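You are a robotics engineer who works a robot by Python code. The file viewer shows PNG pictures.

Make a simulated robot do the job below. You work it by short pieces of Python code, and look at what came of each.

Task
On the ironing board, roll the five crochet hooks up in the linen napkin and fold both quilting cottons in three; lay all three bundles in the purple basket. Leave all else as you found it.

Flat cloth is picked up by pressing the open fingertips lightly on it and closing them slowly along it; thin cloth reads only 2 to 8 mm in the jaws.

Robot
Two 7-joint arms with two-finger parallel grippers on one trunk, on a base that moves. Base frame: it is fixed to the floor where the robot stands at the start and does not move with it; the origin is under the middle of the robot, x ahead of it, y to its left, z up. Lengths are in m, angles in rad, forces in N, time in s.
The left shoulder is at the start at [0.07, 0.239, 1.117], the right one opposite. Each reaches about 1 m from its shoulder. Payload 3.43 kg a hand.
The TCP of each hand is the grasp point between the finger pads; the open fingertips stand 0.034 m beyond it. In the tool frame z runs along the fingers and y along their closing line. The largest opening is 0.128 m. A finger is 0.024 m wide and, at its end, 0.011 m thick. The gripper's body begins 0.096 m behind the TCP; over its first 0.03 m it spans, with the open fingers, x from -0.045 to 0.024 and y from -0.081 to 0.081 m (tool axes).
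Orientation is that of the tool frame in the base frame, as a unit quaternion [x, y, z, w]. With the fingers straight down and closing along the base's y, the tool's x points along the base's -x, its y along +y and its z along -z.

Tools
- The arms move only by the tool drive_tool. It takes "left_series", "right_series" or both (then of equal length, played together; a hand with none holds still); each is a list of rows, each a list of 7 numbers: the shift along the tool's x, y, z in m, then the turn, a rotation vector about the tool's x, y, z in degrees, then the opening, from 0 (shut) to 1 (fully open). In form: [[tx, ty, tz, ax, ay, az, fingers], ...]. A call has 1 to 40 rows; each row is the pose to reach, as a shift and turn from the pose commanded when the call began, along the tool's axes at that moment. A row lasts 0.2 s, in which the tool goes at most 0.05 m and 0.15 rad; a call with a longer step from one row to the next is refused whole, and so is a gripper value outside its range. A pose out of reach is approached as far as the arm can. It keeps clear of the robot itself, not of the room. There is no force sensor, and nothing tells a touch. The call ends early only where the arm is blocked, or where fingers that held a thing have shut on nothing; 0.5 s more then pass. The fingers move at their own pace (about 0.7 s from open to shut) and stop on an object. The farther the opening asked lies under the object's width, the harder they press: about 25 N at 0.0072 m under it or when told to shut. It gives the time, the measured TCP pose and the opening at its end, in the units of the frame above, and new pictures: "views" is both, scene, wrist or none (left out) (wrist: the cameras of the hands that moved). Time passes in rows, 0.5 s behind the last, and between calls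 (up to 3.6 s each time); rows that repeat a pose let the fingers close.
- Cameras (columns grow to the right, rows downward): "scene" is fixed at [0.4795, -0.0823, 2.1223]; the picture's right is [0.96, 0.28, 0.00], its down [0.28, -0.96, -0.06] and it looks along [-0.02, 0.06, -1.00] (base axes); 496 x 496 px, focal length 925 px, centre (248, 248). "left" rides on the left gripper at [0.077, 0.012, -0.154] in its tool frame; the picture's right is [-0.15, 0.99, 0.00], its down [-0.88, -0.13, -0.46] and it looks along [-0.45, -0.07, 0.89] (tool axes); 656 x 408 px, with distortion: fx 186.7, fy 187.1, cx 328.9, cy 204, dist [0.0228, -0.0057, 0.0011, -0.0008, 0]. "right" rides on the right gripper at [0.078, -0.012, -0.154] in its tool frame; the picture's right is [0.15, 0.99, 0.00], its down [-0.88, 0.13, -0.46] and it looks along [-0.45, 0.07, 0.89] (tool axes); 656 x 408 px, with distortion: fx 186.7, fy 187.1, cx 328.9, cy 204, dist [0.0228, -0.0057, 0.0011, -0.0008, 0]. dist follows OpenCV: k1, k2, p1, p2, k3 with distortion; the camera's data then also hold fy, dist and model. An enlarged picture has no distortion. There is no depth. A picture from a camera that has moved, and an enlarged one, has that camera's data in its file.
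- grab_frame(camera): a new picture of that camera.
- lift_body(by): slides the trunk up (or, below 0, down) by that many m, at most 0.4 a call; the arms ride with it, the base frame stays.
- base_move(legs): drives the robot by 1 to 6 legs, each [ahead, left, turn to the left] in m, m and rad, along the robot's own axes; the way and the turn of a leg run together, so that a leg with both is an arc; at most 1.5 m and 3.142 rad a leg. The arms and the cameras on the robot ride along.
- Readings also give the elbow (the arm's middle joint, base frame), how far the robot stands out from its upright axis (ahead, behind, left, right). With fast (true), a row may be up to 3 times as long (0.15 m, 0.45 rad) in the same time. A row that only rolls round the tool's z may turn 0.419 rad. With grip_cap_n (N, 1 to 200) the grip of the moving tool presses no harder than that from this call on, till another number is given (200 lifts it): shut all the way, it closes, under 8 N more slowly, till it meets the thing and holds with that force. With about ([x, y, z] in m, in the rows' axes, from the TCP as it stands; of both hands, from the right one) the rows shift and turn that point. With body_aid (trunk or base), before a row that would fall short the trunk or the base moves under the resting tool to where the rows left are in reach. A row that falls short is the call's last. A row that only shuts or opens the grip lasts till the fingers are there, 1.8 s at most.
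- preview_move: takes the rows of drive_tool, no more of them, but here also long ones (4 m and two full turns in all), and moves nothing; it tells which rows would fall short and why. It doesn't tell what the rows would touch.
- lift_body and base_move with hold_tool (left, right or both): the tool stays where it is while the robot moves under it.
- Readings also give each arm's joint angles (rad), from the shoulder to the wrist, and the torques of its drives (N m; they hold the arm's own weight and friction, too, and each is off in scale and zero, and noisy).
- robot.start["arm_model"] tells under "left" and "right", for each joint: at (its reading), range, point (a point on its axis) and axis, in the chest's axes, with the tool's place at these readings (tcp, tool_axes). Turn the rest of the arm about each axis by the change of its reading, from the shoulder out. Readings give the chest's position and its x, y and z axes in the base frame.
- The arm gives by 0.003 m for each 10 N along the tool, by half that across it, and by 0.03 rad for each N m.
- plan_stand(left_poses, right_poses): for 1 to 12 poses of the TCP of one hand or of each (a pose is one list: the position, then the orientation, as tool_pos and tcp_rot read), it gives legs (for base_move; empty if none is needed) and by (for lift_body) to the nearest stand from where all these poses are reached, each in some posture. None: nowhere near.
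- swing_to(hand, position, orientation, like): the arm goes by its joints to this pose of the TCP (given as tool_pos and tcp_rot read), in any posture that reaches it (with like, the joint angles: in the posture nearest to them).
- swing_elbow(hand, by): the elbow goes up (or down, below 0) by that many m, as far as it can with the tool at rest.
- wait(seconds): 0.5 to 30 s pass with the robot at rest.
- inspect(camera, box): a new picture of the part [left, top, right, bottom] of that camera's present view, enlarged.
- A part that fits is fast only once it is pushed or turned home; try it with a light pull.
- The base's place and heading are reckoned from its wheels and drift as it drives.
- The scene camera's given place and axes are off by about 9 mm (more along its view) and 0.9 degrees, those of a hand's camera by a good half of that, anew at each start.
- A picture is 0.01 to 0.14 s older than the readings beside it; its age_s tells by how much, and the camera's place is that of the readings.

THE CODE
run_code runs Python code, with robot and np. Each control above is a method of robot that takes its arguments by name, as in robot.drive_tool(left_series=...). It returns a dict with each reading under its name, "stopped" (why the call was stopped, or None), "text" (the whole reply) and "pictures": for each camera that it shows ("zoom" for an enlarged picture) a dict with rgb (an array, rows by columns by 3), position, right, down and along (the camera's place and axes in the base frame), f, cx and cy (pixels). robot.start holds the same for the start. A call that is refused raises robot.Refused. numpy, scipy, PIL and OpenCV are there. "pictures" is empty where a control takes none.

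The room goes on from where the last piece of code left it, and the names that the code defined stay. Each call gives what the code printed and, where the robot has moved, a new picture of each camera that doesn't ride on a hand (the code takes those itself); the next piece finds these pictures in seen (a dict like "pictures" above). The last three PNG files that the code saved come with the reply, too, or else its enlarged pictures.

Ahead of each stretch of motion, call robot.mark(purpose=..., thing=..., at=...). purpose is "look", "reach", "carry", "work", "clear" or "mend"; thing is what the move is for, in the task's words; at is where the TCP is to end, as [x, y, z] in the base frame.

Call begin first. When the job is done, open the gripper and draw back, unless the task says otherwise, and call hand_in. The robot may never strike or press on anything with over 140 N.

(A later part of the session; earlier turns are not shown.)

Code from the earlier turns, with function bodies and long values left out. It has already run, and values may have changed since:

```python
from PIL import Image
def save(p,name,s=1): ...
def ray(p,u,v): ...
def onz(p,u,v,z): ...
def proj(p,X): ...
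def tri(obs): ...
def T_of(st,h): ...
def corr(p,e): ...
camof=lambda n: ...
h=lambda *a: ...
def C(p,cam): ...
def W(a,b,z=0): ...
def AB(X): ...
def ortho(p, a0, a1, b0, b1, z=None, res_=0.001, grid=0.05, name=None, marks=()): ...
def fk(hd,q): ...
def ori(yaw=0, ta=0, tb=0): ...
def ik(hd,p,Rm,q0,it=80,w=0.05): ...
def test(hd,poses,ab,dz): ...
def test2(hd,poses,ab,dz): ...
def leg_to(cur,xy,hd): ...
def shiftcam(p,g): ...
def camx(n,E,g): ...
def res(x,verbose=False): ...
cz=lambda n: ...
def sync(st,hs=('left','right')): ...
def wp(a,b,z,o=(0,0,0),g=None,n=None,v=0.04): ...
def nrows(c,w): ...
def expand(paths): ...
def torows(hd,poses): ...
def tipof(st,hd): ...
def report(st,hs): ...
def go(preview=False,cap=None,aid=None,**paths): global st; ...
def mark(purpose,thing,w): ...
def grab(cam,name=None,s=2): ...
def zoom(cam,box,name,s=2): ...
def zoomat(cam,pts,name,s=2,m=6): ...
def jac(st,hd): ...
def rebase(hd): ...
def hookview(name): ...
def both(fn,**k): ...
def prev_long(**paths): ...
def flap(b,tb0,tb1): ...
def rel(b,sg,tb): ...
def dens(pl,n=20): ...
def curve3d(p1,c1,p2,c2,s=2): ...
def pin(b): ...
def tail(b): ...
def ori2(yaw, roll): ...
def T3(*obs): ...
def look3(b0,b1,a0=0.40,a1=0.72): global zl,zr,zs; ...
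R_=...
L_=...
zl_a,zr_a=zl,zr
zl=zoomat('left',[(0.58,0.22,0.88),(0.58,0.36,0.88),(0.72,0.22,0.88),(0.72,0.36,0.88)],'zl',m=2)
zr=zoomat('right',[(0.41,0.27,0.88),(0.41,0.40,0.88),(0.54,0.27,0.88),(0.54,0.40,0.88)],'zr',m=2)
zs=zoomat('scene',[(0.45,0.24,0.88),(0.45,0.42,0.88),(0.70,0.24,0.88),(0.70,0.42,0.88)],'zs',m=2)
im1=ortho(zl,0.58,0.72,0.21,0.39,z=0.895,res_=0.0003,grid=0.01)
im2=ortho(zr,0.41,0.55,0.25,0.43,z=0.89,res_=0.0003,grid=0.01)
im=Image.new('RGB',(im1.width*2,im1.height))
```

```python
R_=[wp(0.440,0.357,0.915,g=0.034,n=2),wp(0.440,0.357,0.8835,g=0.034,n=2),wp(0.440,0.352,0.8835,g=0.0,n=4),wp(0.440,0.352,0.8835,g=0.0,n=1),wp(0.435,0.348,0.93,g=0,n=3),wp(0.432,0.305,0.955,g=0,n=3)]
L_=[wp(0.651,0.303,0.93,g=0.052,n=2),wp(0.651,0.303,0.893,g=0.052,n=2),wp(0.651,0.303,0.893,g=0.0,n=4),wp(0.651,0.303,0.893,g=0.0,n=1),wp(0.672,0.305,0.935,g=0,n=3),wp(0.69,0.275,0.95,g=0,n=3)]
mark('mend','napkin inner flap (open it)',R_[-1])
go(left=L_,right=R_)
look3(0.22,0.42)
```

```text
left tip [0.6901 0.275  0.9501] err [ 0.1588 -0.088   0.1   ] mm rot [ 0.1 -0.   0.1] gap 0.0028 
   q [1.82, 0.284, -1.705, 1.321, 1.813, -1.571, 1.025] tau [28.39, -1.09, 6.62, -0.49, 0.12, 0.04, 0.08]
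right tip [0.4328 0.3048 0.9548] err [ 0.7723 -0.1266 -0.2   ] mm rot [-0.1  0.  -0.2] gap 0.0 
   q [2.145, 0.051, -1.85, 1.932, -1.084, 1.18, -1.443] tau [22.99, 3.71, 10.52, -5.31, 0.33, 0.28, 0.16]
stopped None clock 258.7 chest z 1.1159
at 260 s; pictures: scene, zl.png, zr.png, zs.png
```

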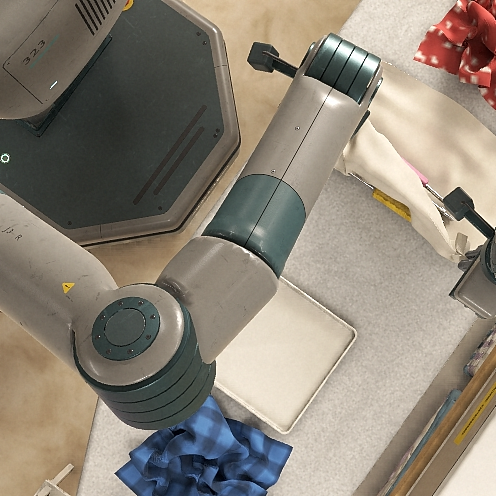

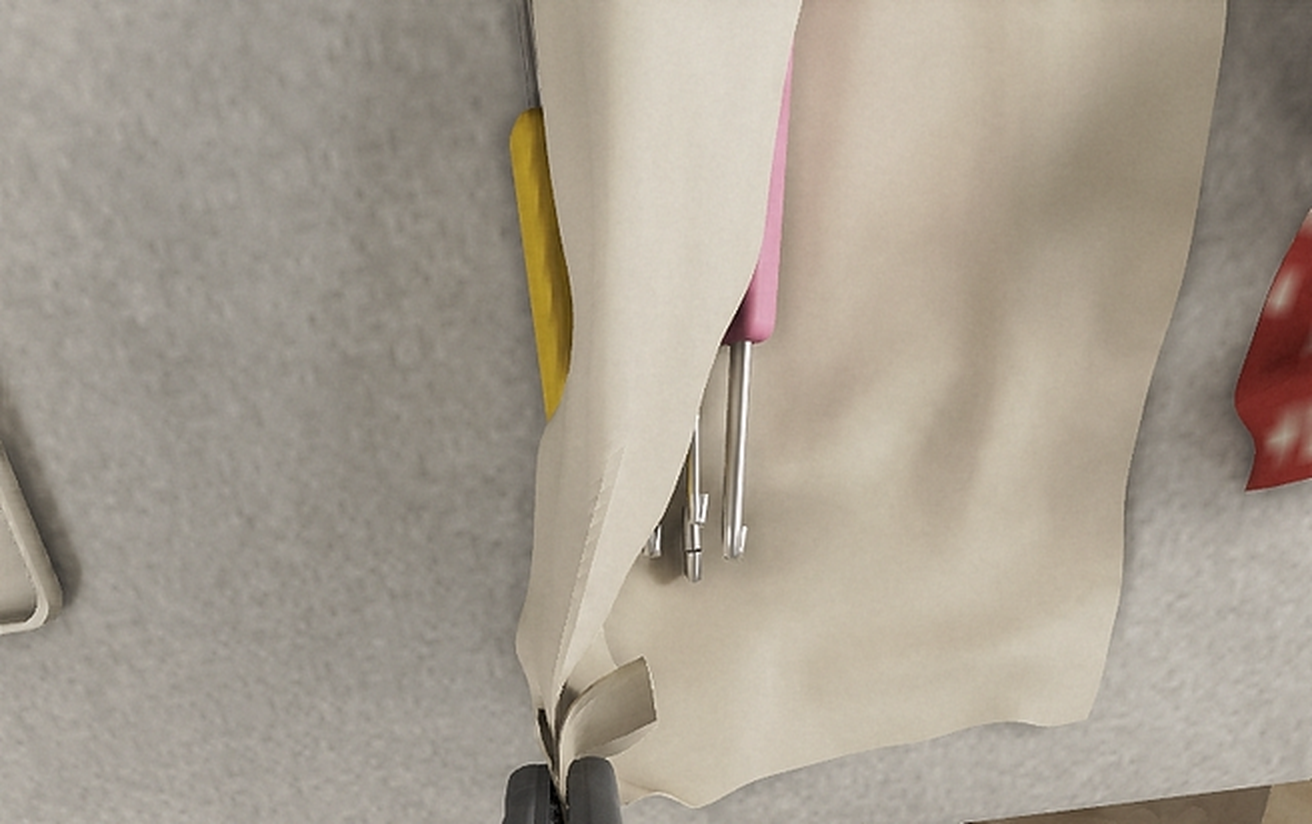

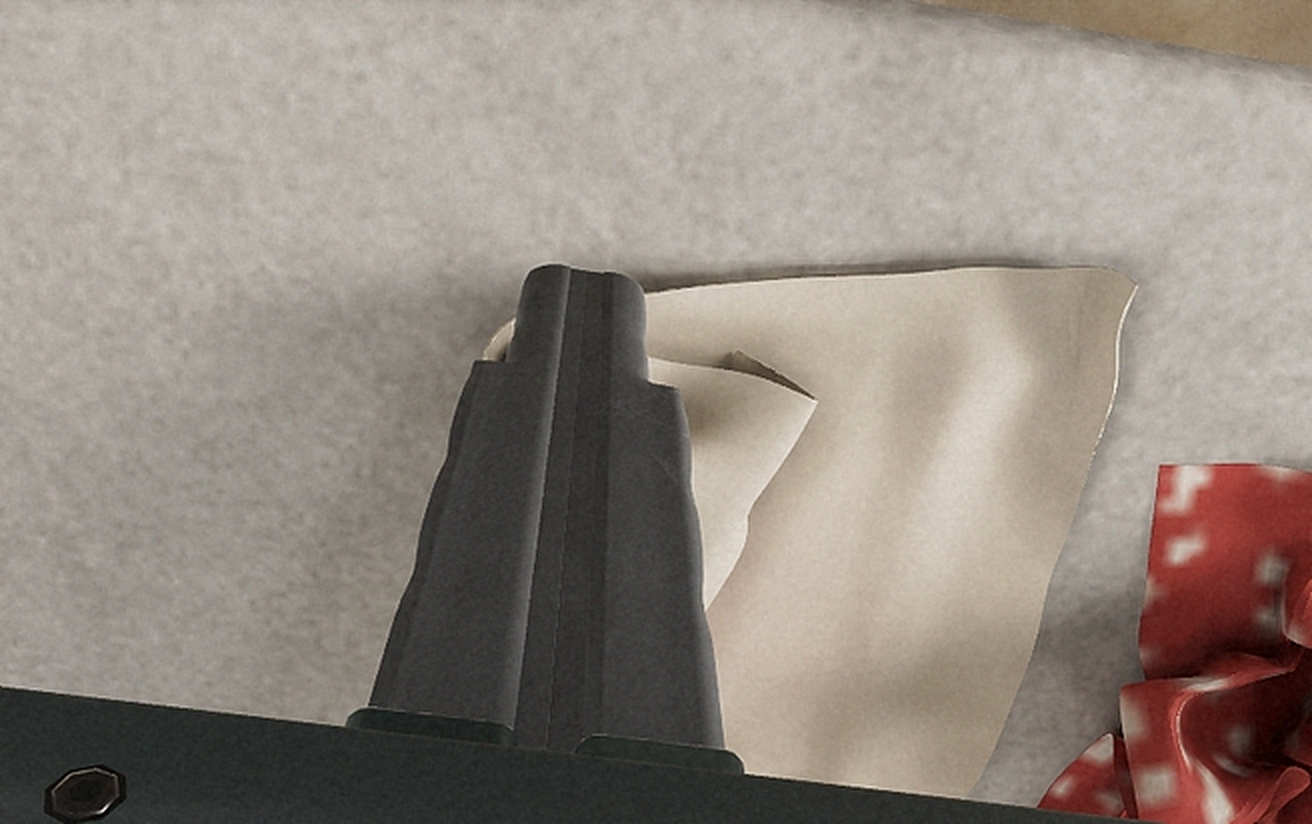

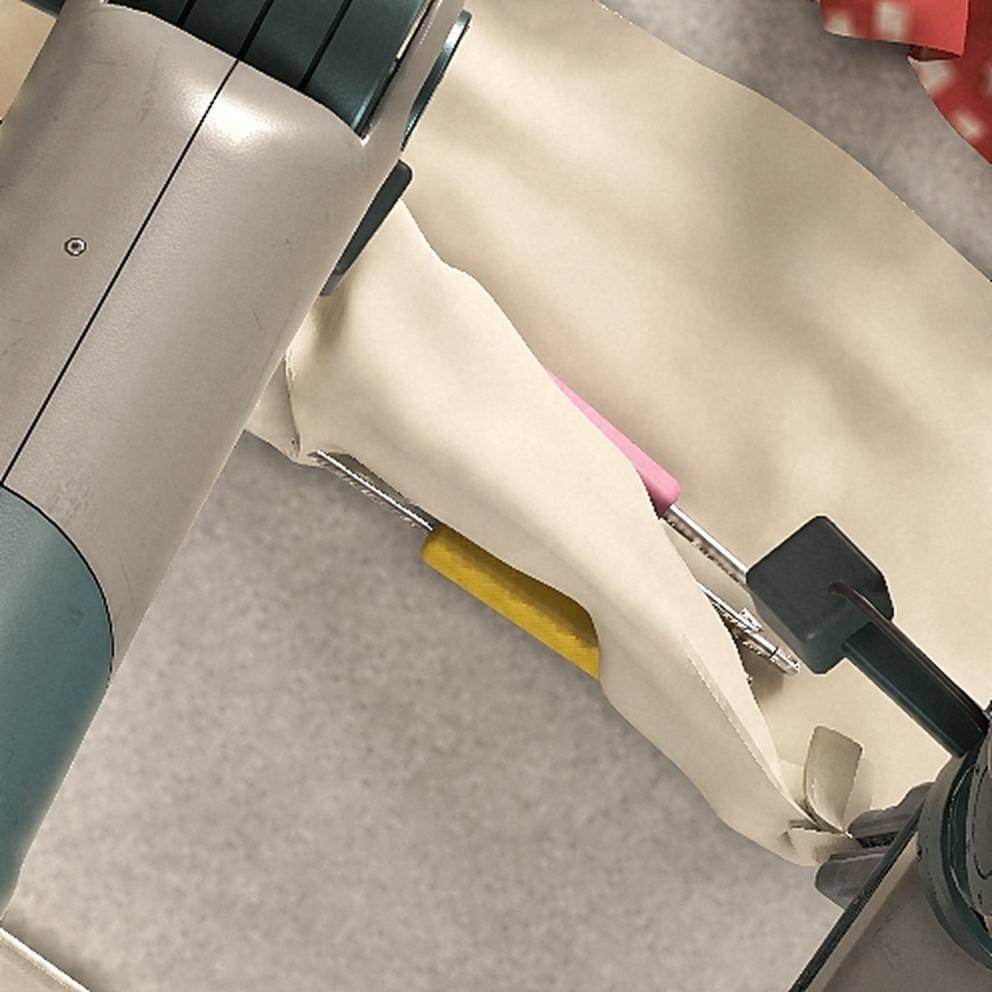

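```python
print('yellow shaft root',T3((zs,433,530),(zl,533,110)))
print('yellow front corner',T3((zs,422,555),(zl,511,140)))
print('yellow enter',T3((zs,600,680),(zl,548,420)))
print('pink root',T3((zs,668,508),(zl,741,343)))
print('tip2',T3((zs,797,670),(zl,695,580)))
print('tip3',T3((zs,752,620),(zl,704,505)))
zl2=zoomat('left',[(0.50,0.24,0.88),(0.50,0.36,0.88),(0.66,0.24,0.88),(0.66,0.36,0.88)],'zl2',m=0)
zs2=zoomat('scene',[(0.47,0.26,0.88),(0.47,0.33,0.88),(0.62,0.26,0.88),(0.62,0.33,0.88)],'zs2',m=0)
im1=ortho(zs,0.43,0.71,0.23,0.39,z=0.888,res_=0.0003,grid=0.01)
im2=ortho(zl,0.43,0.71,0.23,0.39,z=0.888,res_=0.0003,grid=0.01)
im=Image.new('RGB',(im1.width*2,im1.height)); im.paste(im1,(0,0)); im.paste(im2,(im1.width,0)); im.save('o.png')
```

```text
yellow shaft root (array([0.5419, 0.2901, 0.9016]), [0.0006, 0.0006])
yellow front corner (array([0.5439, 0.2841, 0.8923]), [0.0005, 0.0005])
yellow enter (array([0.6043, 0.283 , 0.9052]), [0.0011, 0.0011])
pink root (array([0.5934, 0.3353, 0.8977]), [0.0006, 0.0006])
tip2 (array([0.6518, 0.3209, 0.8867]), [0.0002, 0.0002])
tip3 (array([0.6288, 0.3197, 0.9171]), [0.0006, 0.0006])
at 260 s; pictures: zl2.png, zs2.png, o.png
```

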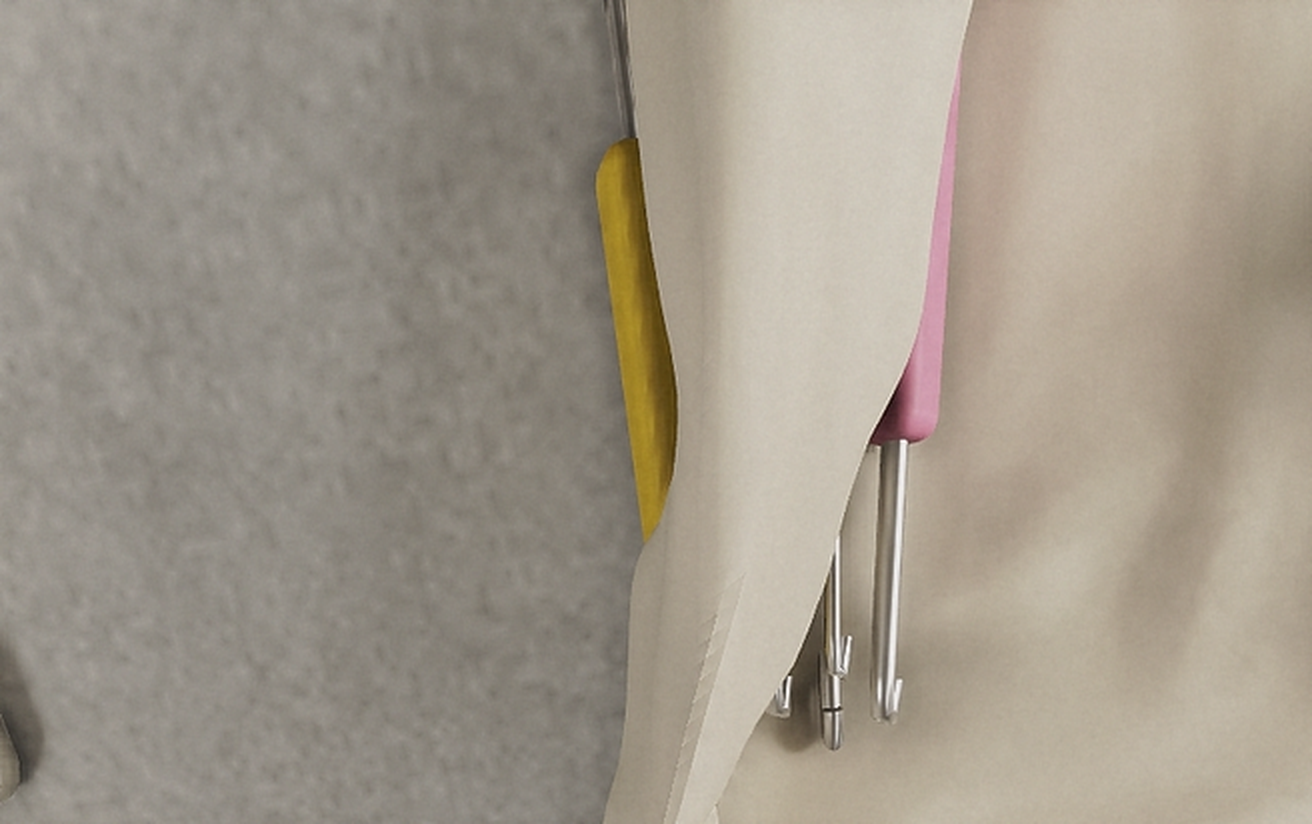

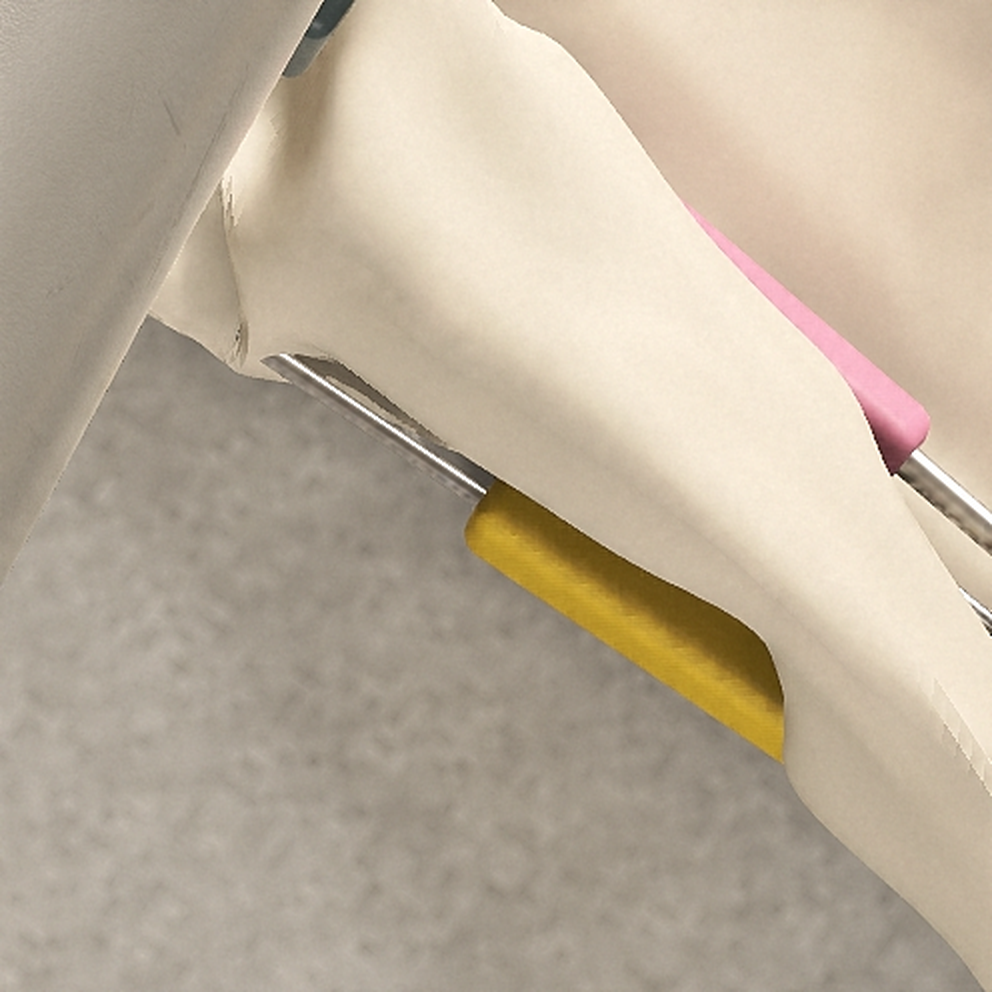

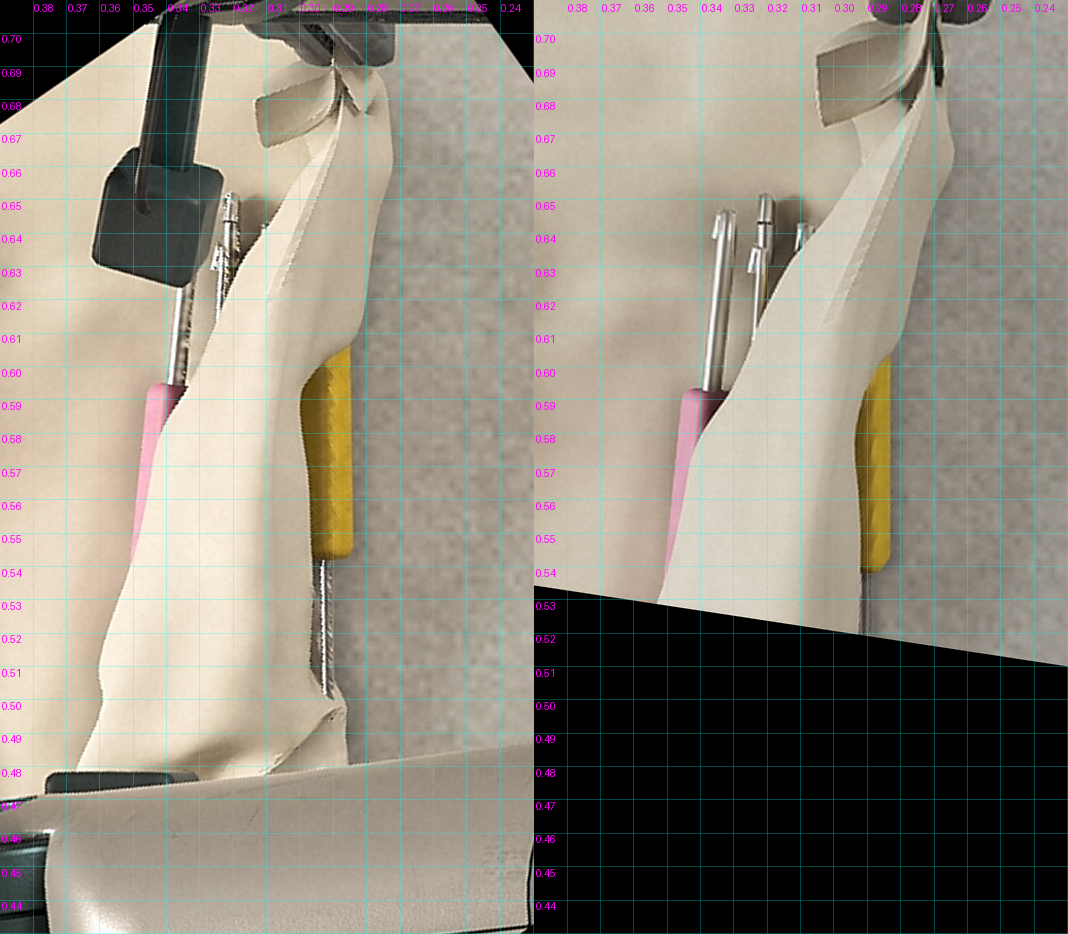

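```python
zr_a=zr
print(AB(onz(zr,*h(817,400),0.89)),AB(onz(zr,*h(737,350),0.88)))
w=wp(0.468,0.352,0.93,(0,8,0),g=0.05)
mark('mend','napkin inner flap, near end',w)
go(right=[w])
zr=zoomat('right',[(0.42,0.28,0.88),(0.42,0.41,0.88),(0.56,0.28,0.88),(0.56,0.41,0.88)],'zr',m=2)
```

```text
[0.4702 0.3694 0.89  ] [0.4639 0.3482 0.88  ]
right tip [0.468  0.352  0.9301] err [0.1224 0.2152 0.1309] mm rot [-0.2  0.4 -0.3] gap 0.0497 
   q [2.145, -0.084, -1.909, 1.836, -1.21, 1.126, -1.381] tau [23.2, 5.23, 9.27, -5.37, 0.05, 0.22, 0.13]
stopped None clock 261.4 chest z 1.116
at 262 s; pictures: scene, zr.png
```

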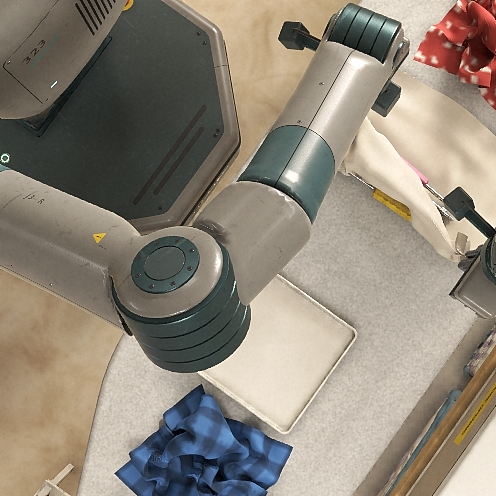

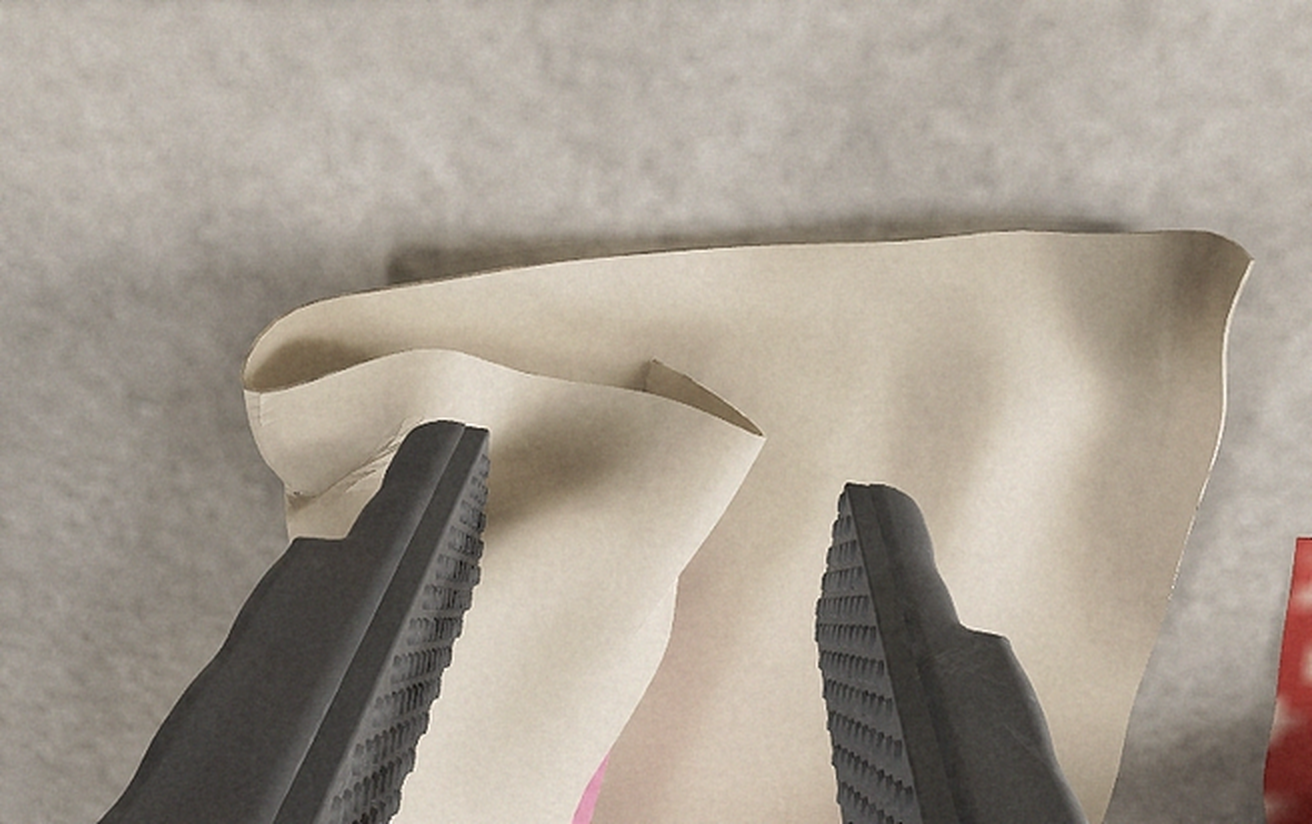

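```python
print('fold',T3((zr,764,436),(zr_a,817,400)))
print('corner',T3((zr,653,359),(zr_a,737,350)))
print('kink',T3((zr,678,582),(zr_a,748,517)))
print('tail corner',T3((zr,1253,261),(zr_a,1137,286)))
ortho(zr,0.41,0.55,0.27,0.45,z=0.89,res_=0.0002,grid=0.01,name='o.png')
```

```text
fold (array([0.4683, 0.3682, 0.8947]), [0.0002, 0.0002])
corner (array([0.464 , 0.3482, 0.8803]), [0.0002, 0.0002])
kink (array([0.5052, 0.3586, 0.8897]), [0.0022, 0.0022])
tail corner (array([0.4277, 0.4373, 0.8928]), [0.0002, 0.0002])
at 262 s; pictures: o.png
```

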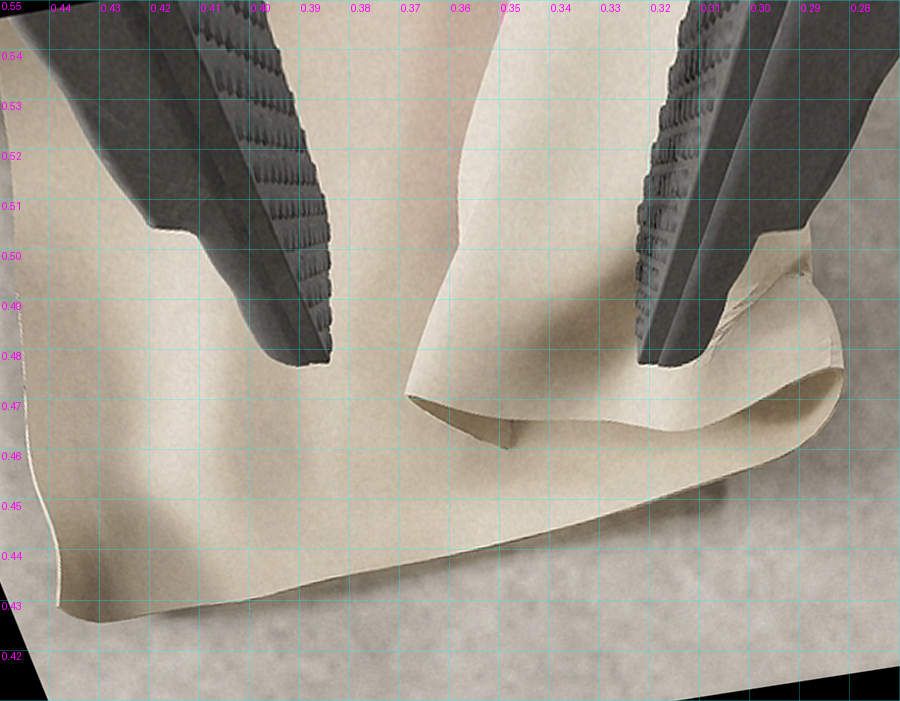

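```python
o8=(0,8,0)
R_=[wp(0.473,0.360,0.905,o8,g=0.044,n=1),wp(0.473,0.360,0.8822,o8,g=0.044,n=2),wp(0.473,0.348,0.8822,o8,g=0.0,n=6),wp(0.473,0.348,0.8822,o8,g=0.0,n=1),wp(0.468,0.335,0.935,o8,g=0,n=3)]
L_=[wp(0.688,0.277,0.948,g=0,n=1),wp(0.683,0.280,0.945,g=0,n=2),wp(0.683,0.280,0.945,g=0,n=6),wp(0.683,0.280,0.945,g=0.0,n=1),wp(0.685,0.278,0.948,g=0,n=3)]
mark('mend','napkin inner flap (open it)',R_[-1])
go(left=L_,right=R_)
look3(0.22,0.42)
```

```text
left tip [0.6851 0.2783 0.9478] err [ 0.0765  0.2498 -0.2   ] mm rot [ 0.1 -0.   0.1] gap 0.0028 
   q [1.817, 0.298, -1.705, 1.351, 1.808, -1.564, 1.04] tau [27.93, -0.75, 6.19, -0.02, 0.01, 0.08, 0.13]
right tip [0.468  0.3357 0.9347] err [-0.1332  0.6897 -0.2691] mm rot [-0.1 -0.1 -0.2] gap 0.0018 
   q [2.155, -0.045, -1.913, 1.885, -1.227, 1.119, -1.37] tau [22.23, 4.87, 9.92, -5.09, 0.07, 0.36, 0.16]
stopped None clock 264.9 chest z 1.1177
at 265 s; pictures: scene, zl.png, zr.png, zs.png
```

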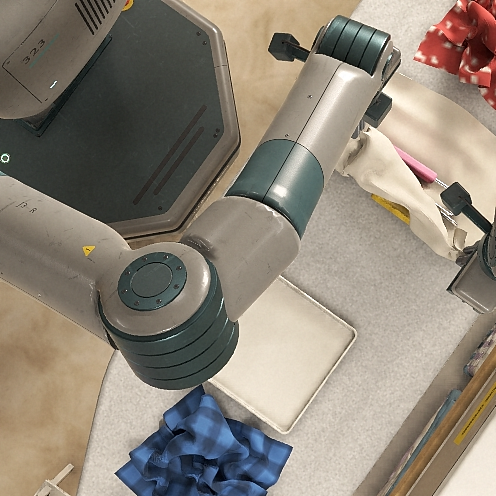

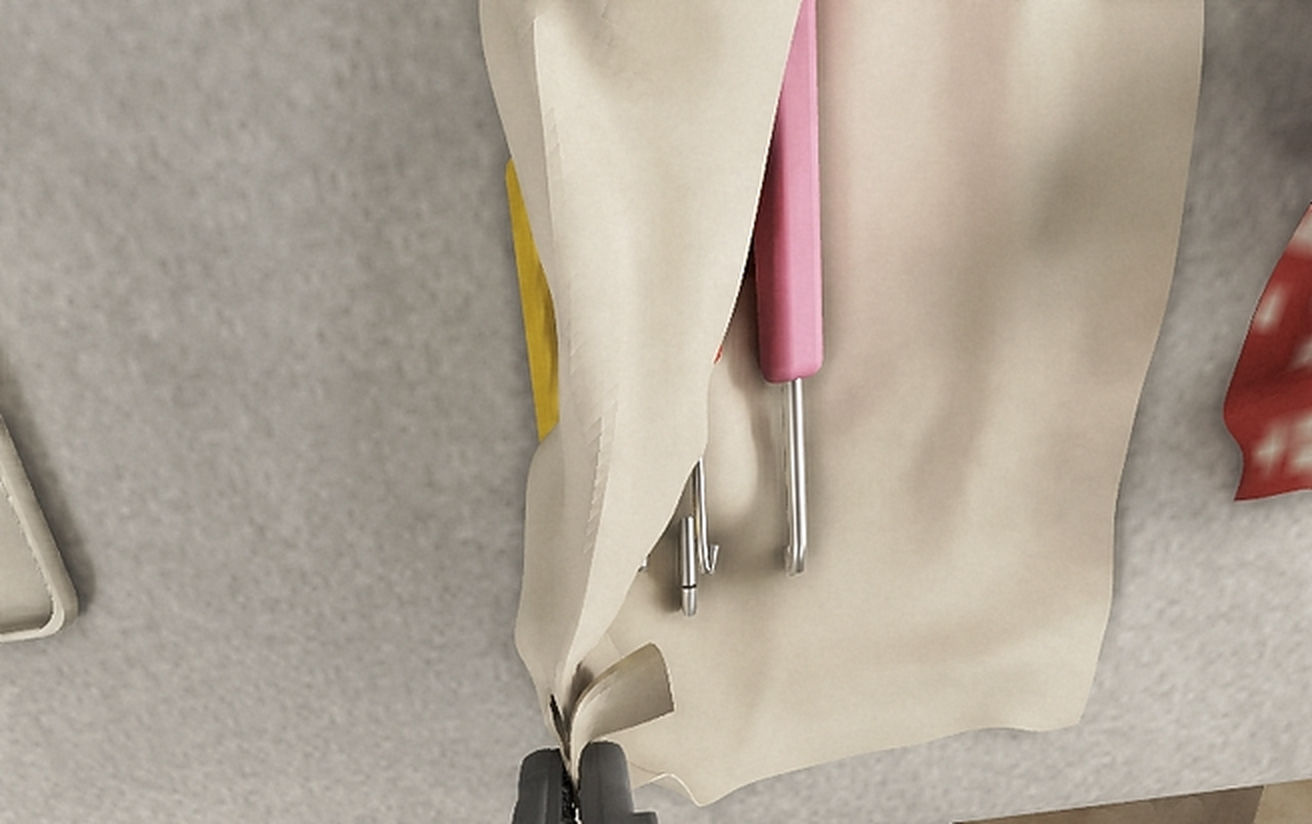

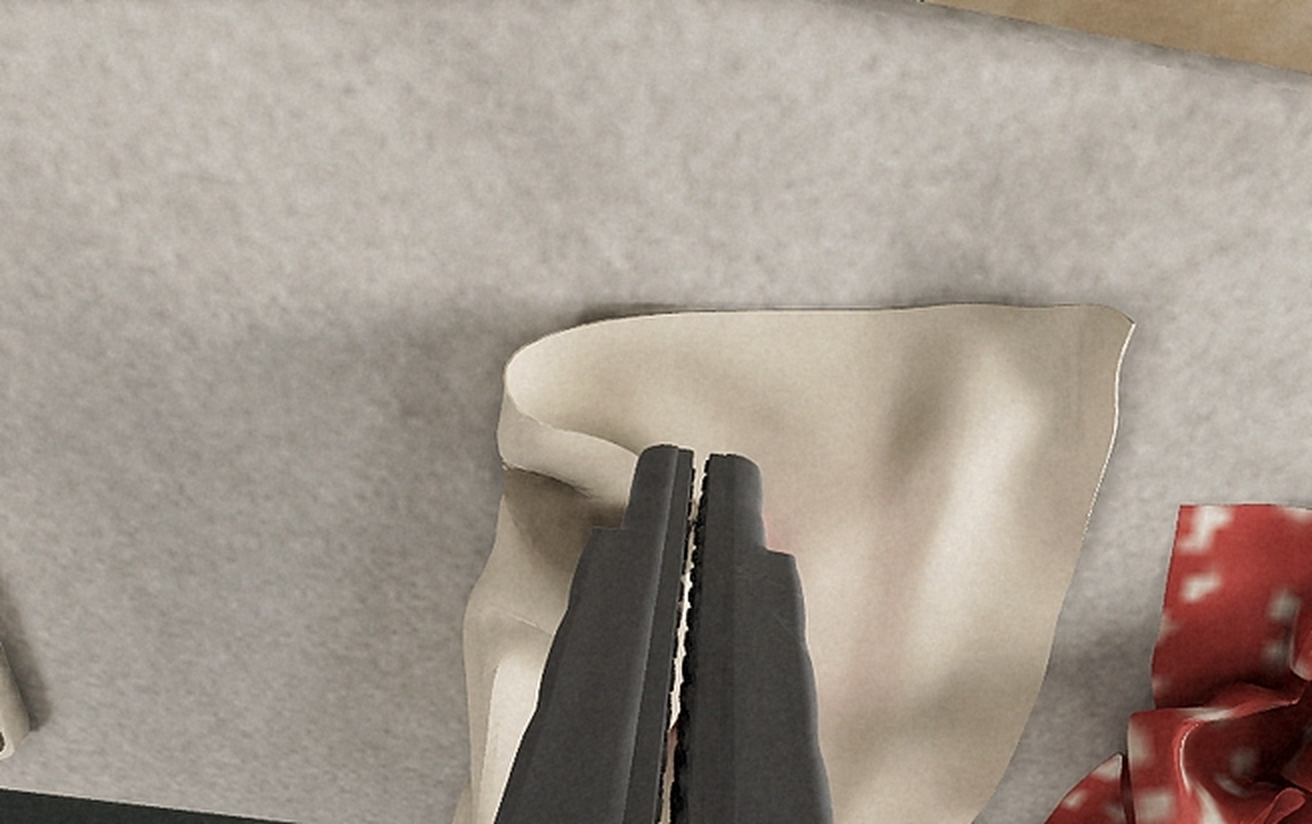

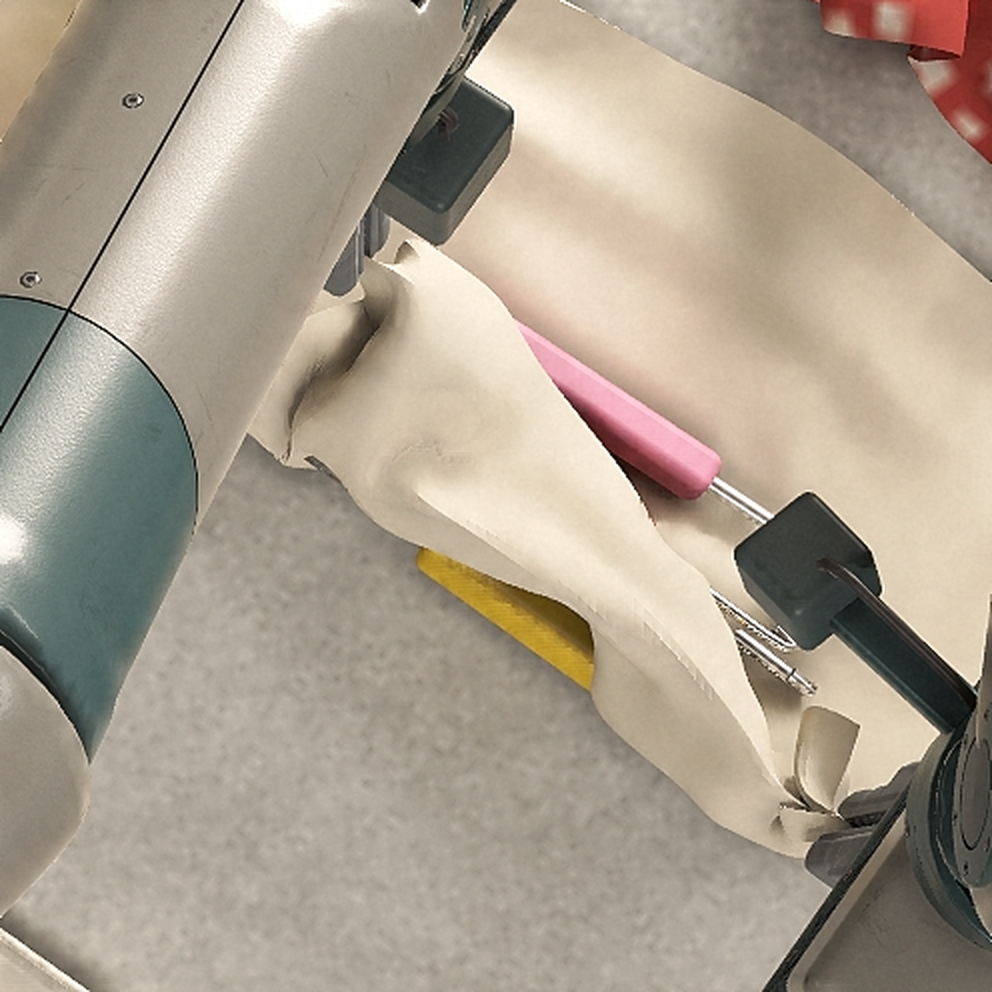

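```python
R_=[wp(0.450,0.30,0.968,o8,g=0,n=2),wp(0.442,0.255,0.958,o8,g=0,n=2),wp(0.440,0.215,0.93,o8,g=0,n=2),wp(0.440,0.195,0.90,o8,g=0,n=2)]
L_=[wp(0.688,0.268,0.955,g=0,n=2),wp(0.690,0.240,0.945,g=0,n=2),wp(0.692,0.215,0.925,g=0,n=2),wp(0.694,0.198,0.90,g=0,n=2)]
mark('mend','napkin inner flap (lay it open)',R_[-1])
go(left=L_,right=R_)
look3(0.18,0.40)
```

```text
left tip [0.6935 0.1976 0.9001] err [-0.4588 -0.4617  0.1   ] mm rot [0.1 0.1 0. ] gap 0.0028 
   q [1.754, 0.12, -1.74, 1.203, 1.791, -1.503, 1.063] tau [29.06, 0.35, 6.09, -0.32, 0.04, 0.15, 0.1]
right tip [0.44   0.1947 0.8999] err [-0.0454 -0.2811 -0.0691] mm rot [-0.1 -0.1 -0.2] gap 0.0018 
   q [2.175, 0.23, -2.035, 2.264, -1.417, 1.03, -1.258] tau [21.49, 0.53, 9.08, -4.31, 0.31, 0.4, 0.09]
stopped None clock 267.6 chest z 1.1162
at 268 s; pictures: scene, zl.png, zr.png, zs.png
```

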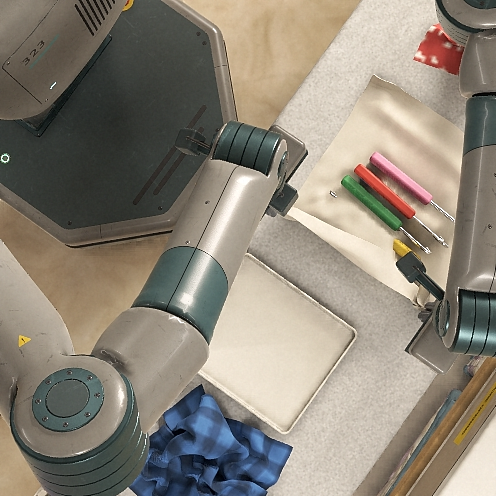

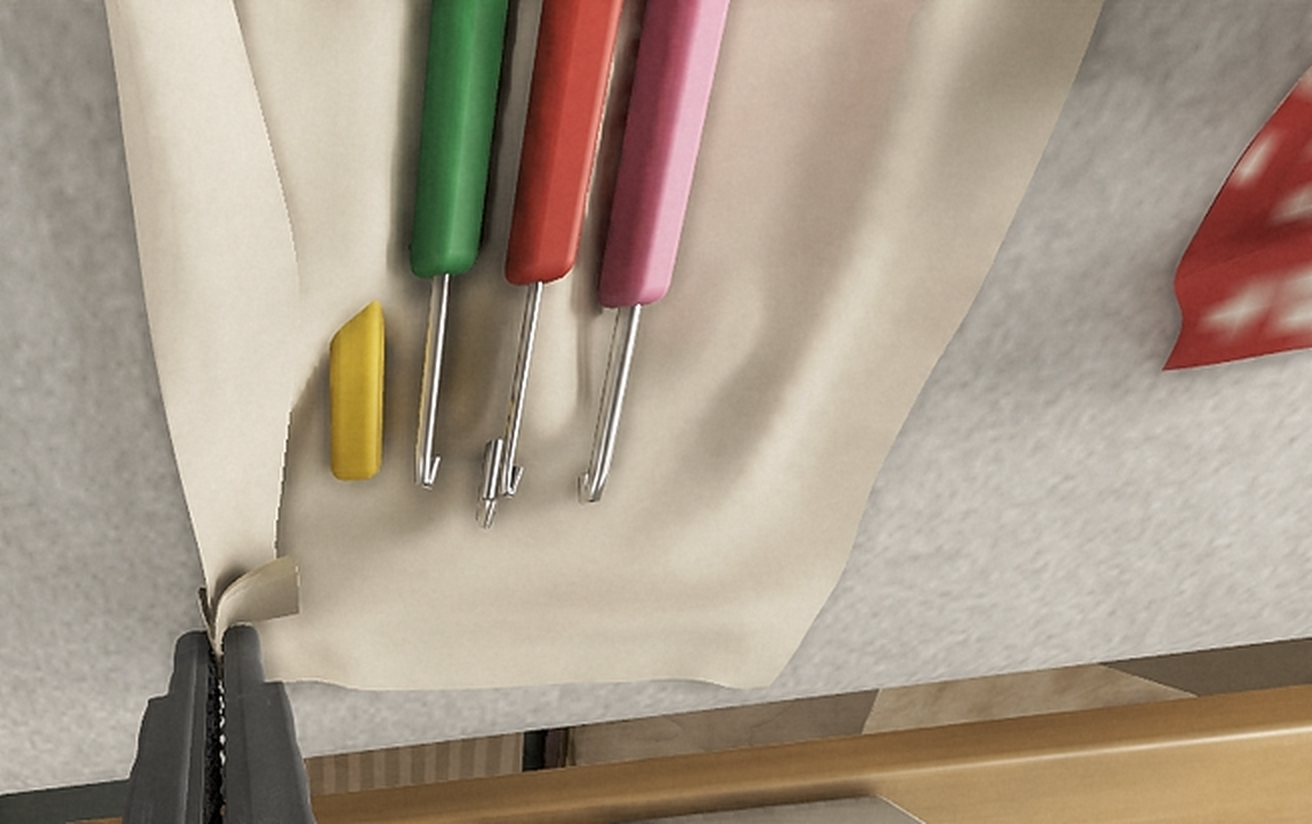

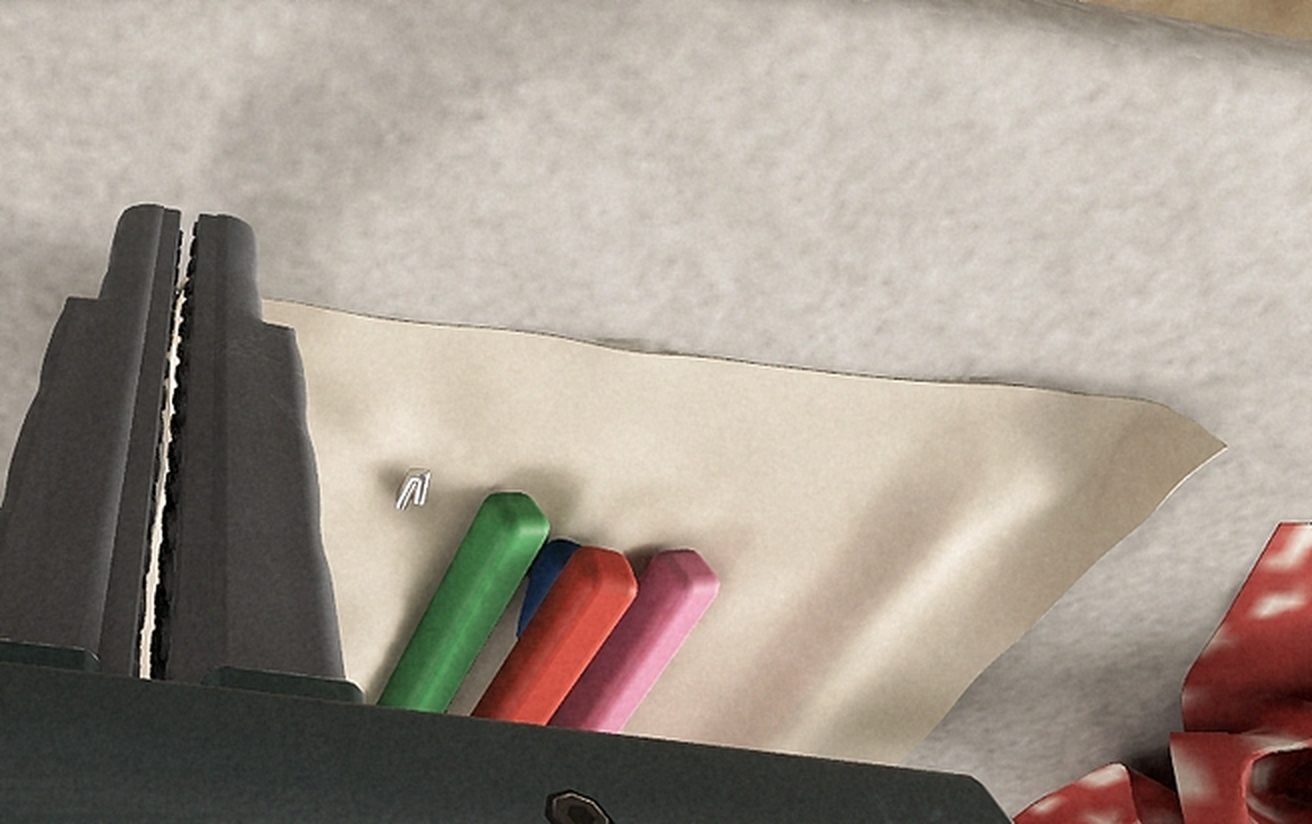

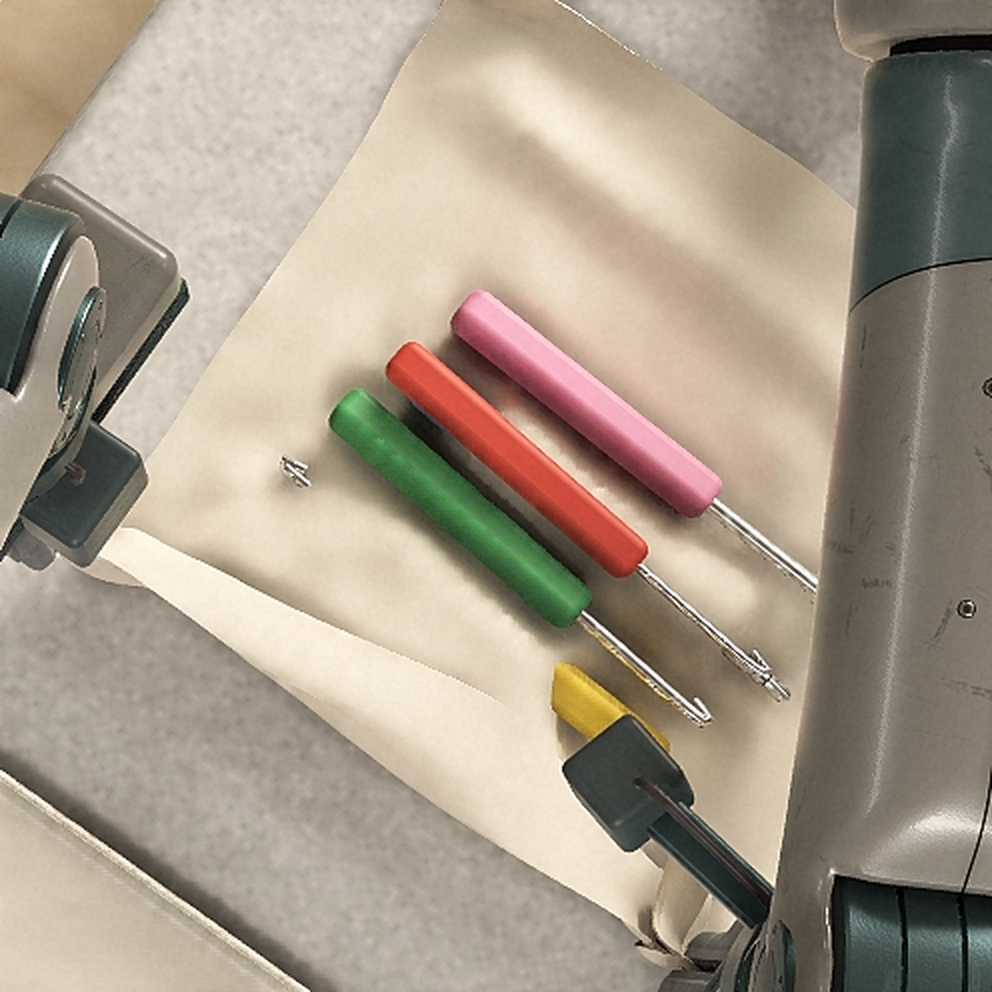

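```python
print('green root',T3((zs,582,612),(zl,442,275)),'butt',T3((zs,342,402),(zr,516,508)))
print('red root',T3((zs,639,566),(zl,534,284)),'butt',T3((zs,398,354),(zr,606,565)))
print('pink root',T3((zs,713,503),(zl,632,306)),'butt',T3((zs,463,303),(zr,686,566)))
print('green tip',T3((zs,708,722),(zl,427,487)),'red tip',T3((zs,762,668),(zl,510,495)),'blue tip',T3((zs,787,697),(zl,485,526)))
print('yellow tip',T3((zs,283,461),(zr,420,470)))
print('yellow butt',[AB(onz(zl,*h(356,478),z)).round(4) for z in (0.89,0.90)],'enter',T3((zs,562,662),(zl,378,299)))
ortho(zs,0.42,0.71,0.16,0.45,z=0.89,res_=0.0003,grid=0.01,name='o.png')
```

```text
green root (array([0.5977, 0.2705, 0.8919]), [0.0007, 0.0007]) butt (array([0.4996, 0.2814, 0.8879]), [0.0008, 0.0008])
red root (array([0.6035, 0.292 , 0.8964]), [0.0006, 0.0006]) butt (array([0.5051, 0.3025, 0.8973]), [0.0006, 0.0006])
pink root (array([0.6122, 0.3239, 0.885 ]), [0.0006, 0.0006]) butt (array([0.5129, 0.3293, 0.886 ]), [0.001, 0.001])
green tip (array([0.649 , 0.2646, 0.8981]), [0.0001, 0.0001]) red tip (array([0.6533, 0.2872, 0.9016]), [0.0007, 0.0007]) blue tip (array([0.6668, 0.2876, 0.8834]), [0.0, 0.0])
yellow tip (array([0.4949, 0.2568, 0.8844]), [0.0, 0.0])
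yellow butt [array([0.6448, 0.246 , 0.89  ]), array([0.6431, 0.2441, 0.9   ])] enter (array([0.601 , 0.2527, 0.8983]), [0.001, 0.001])
at 268 s; pictures: o.png
```

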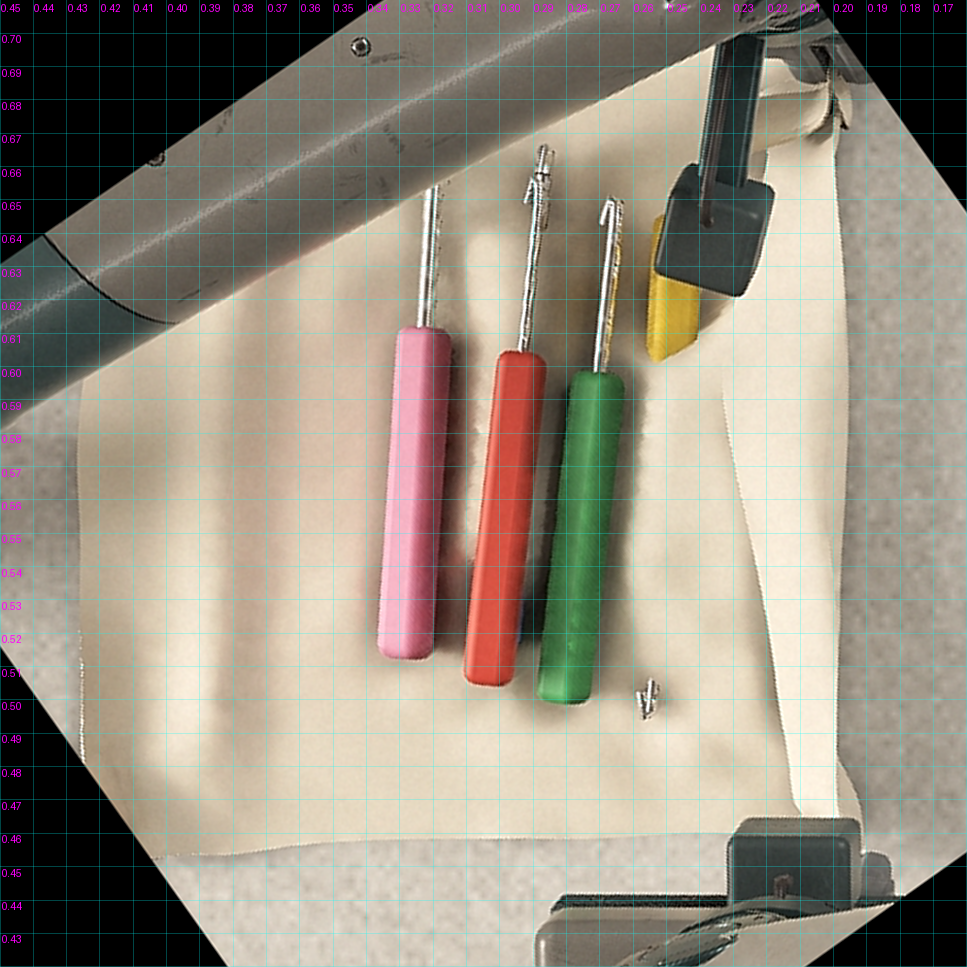

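```python
R_=[wp(0.442,0.186,0.888,o8,g=0,n=1),wp(0.442,0.184,0.888,o8,g=0.03,n=2),wp(0.445,0.185,0.93,o8,g=0.03,n=2),wp(0.522,0.3007,0.93,(-6,0,0),g=0.028,n=4)]
mark('mend','red crochet hook (move it aside)',R_[-1])
go(right=R_)
zr=zoomat('right',[(0.44,0.22,0.88),(0.44,0.38,0.88),(0.62,0.22,0.88),(0.62,0.38,0.88)],'zr',m=2)
zl=zoomat('left',[(0.53,0.18,0.88),(0.53,0.36,0.88),(0.70,0.18,0.88),(0.70,0.36,0.88)],'zl',m=2)
```

```text
right tip [0.5219 0.3014 0.9302] err [-0.0397  0.7469  0.2   ] mm rot [-0.1  0.1  0.1] gap 0.0298 
   q [2.066, 0.047, -1.944, 1.709, -1.094, 1.201, -1.566] tau [24.94, 3.51, 10.25, -5.14, 0.14, 0.18, 0.1]
stopped None clock 270.3 chest z 1.1166
at 272 s; pictures: scene, zr.png, zl.png
```

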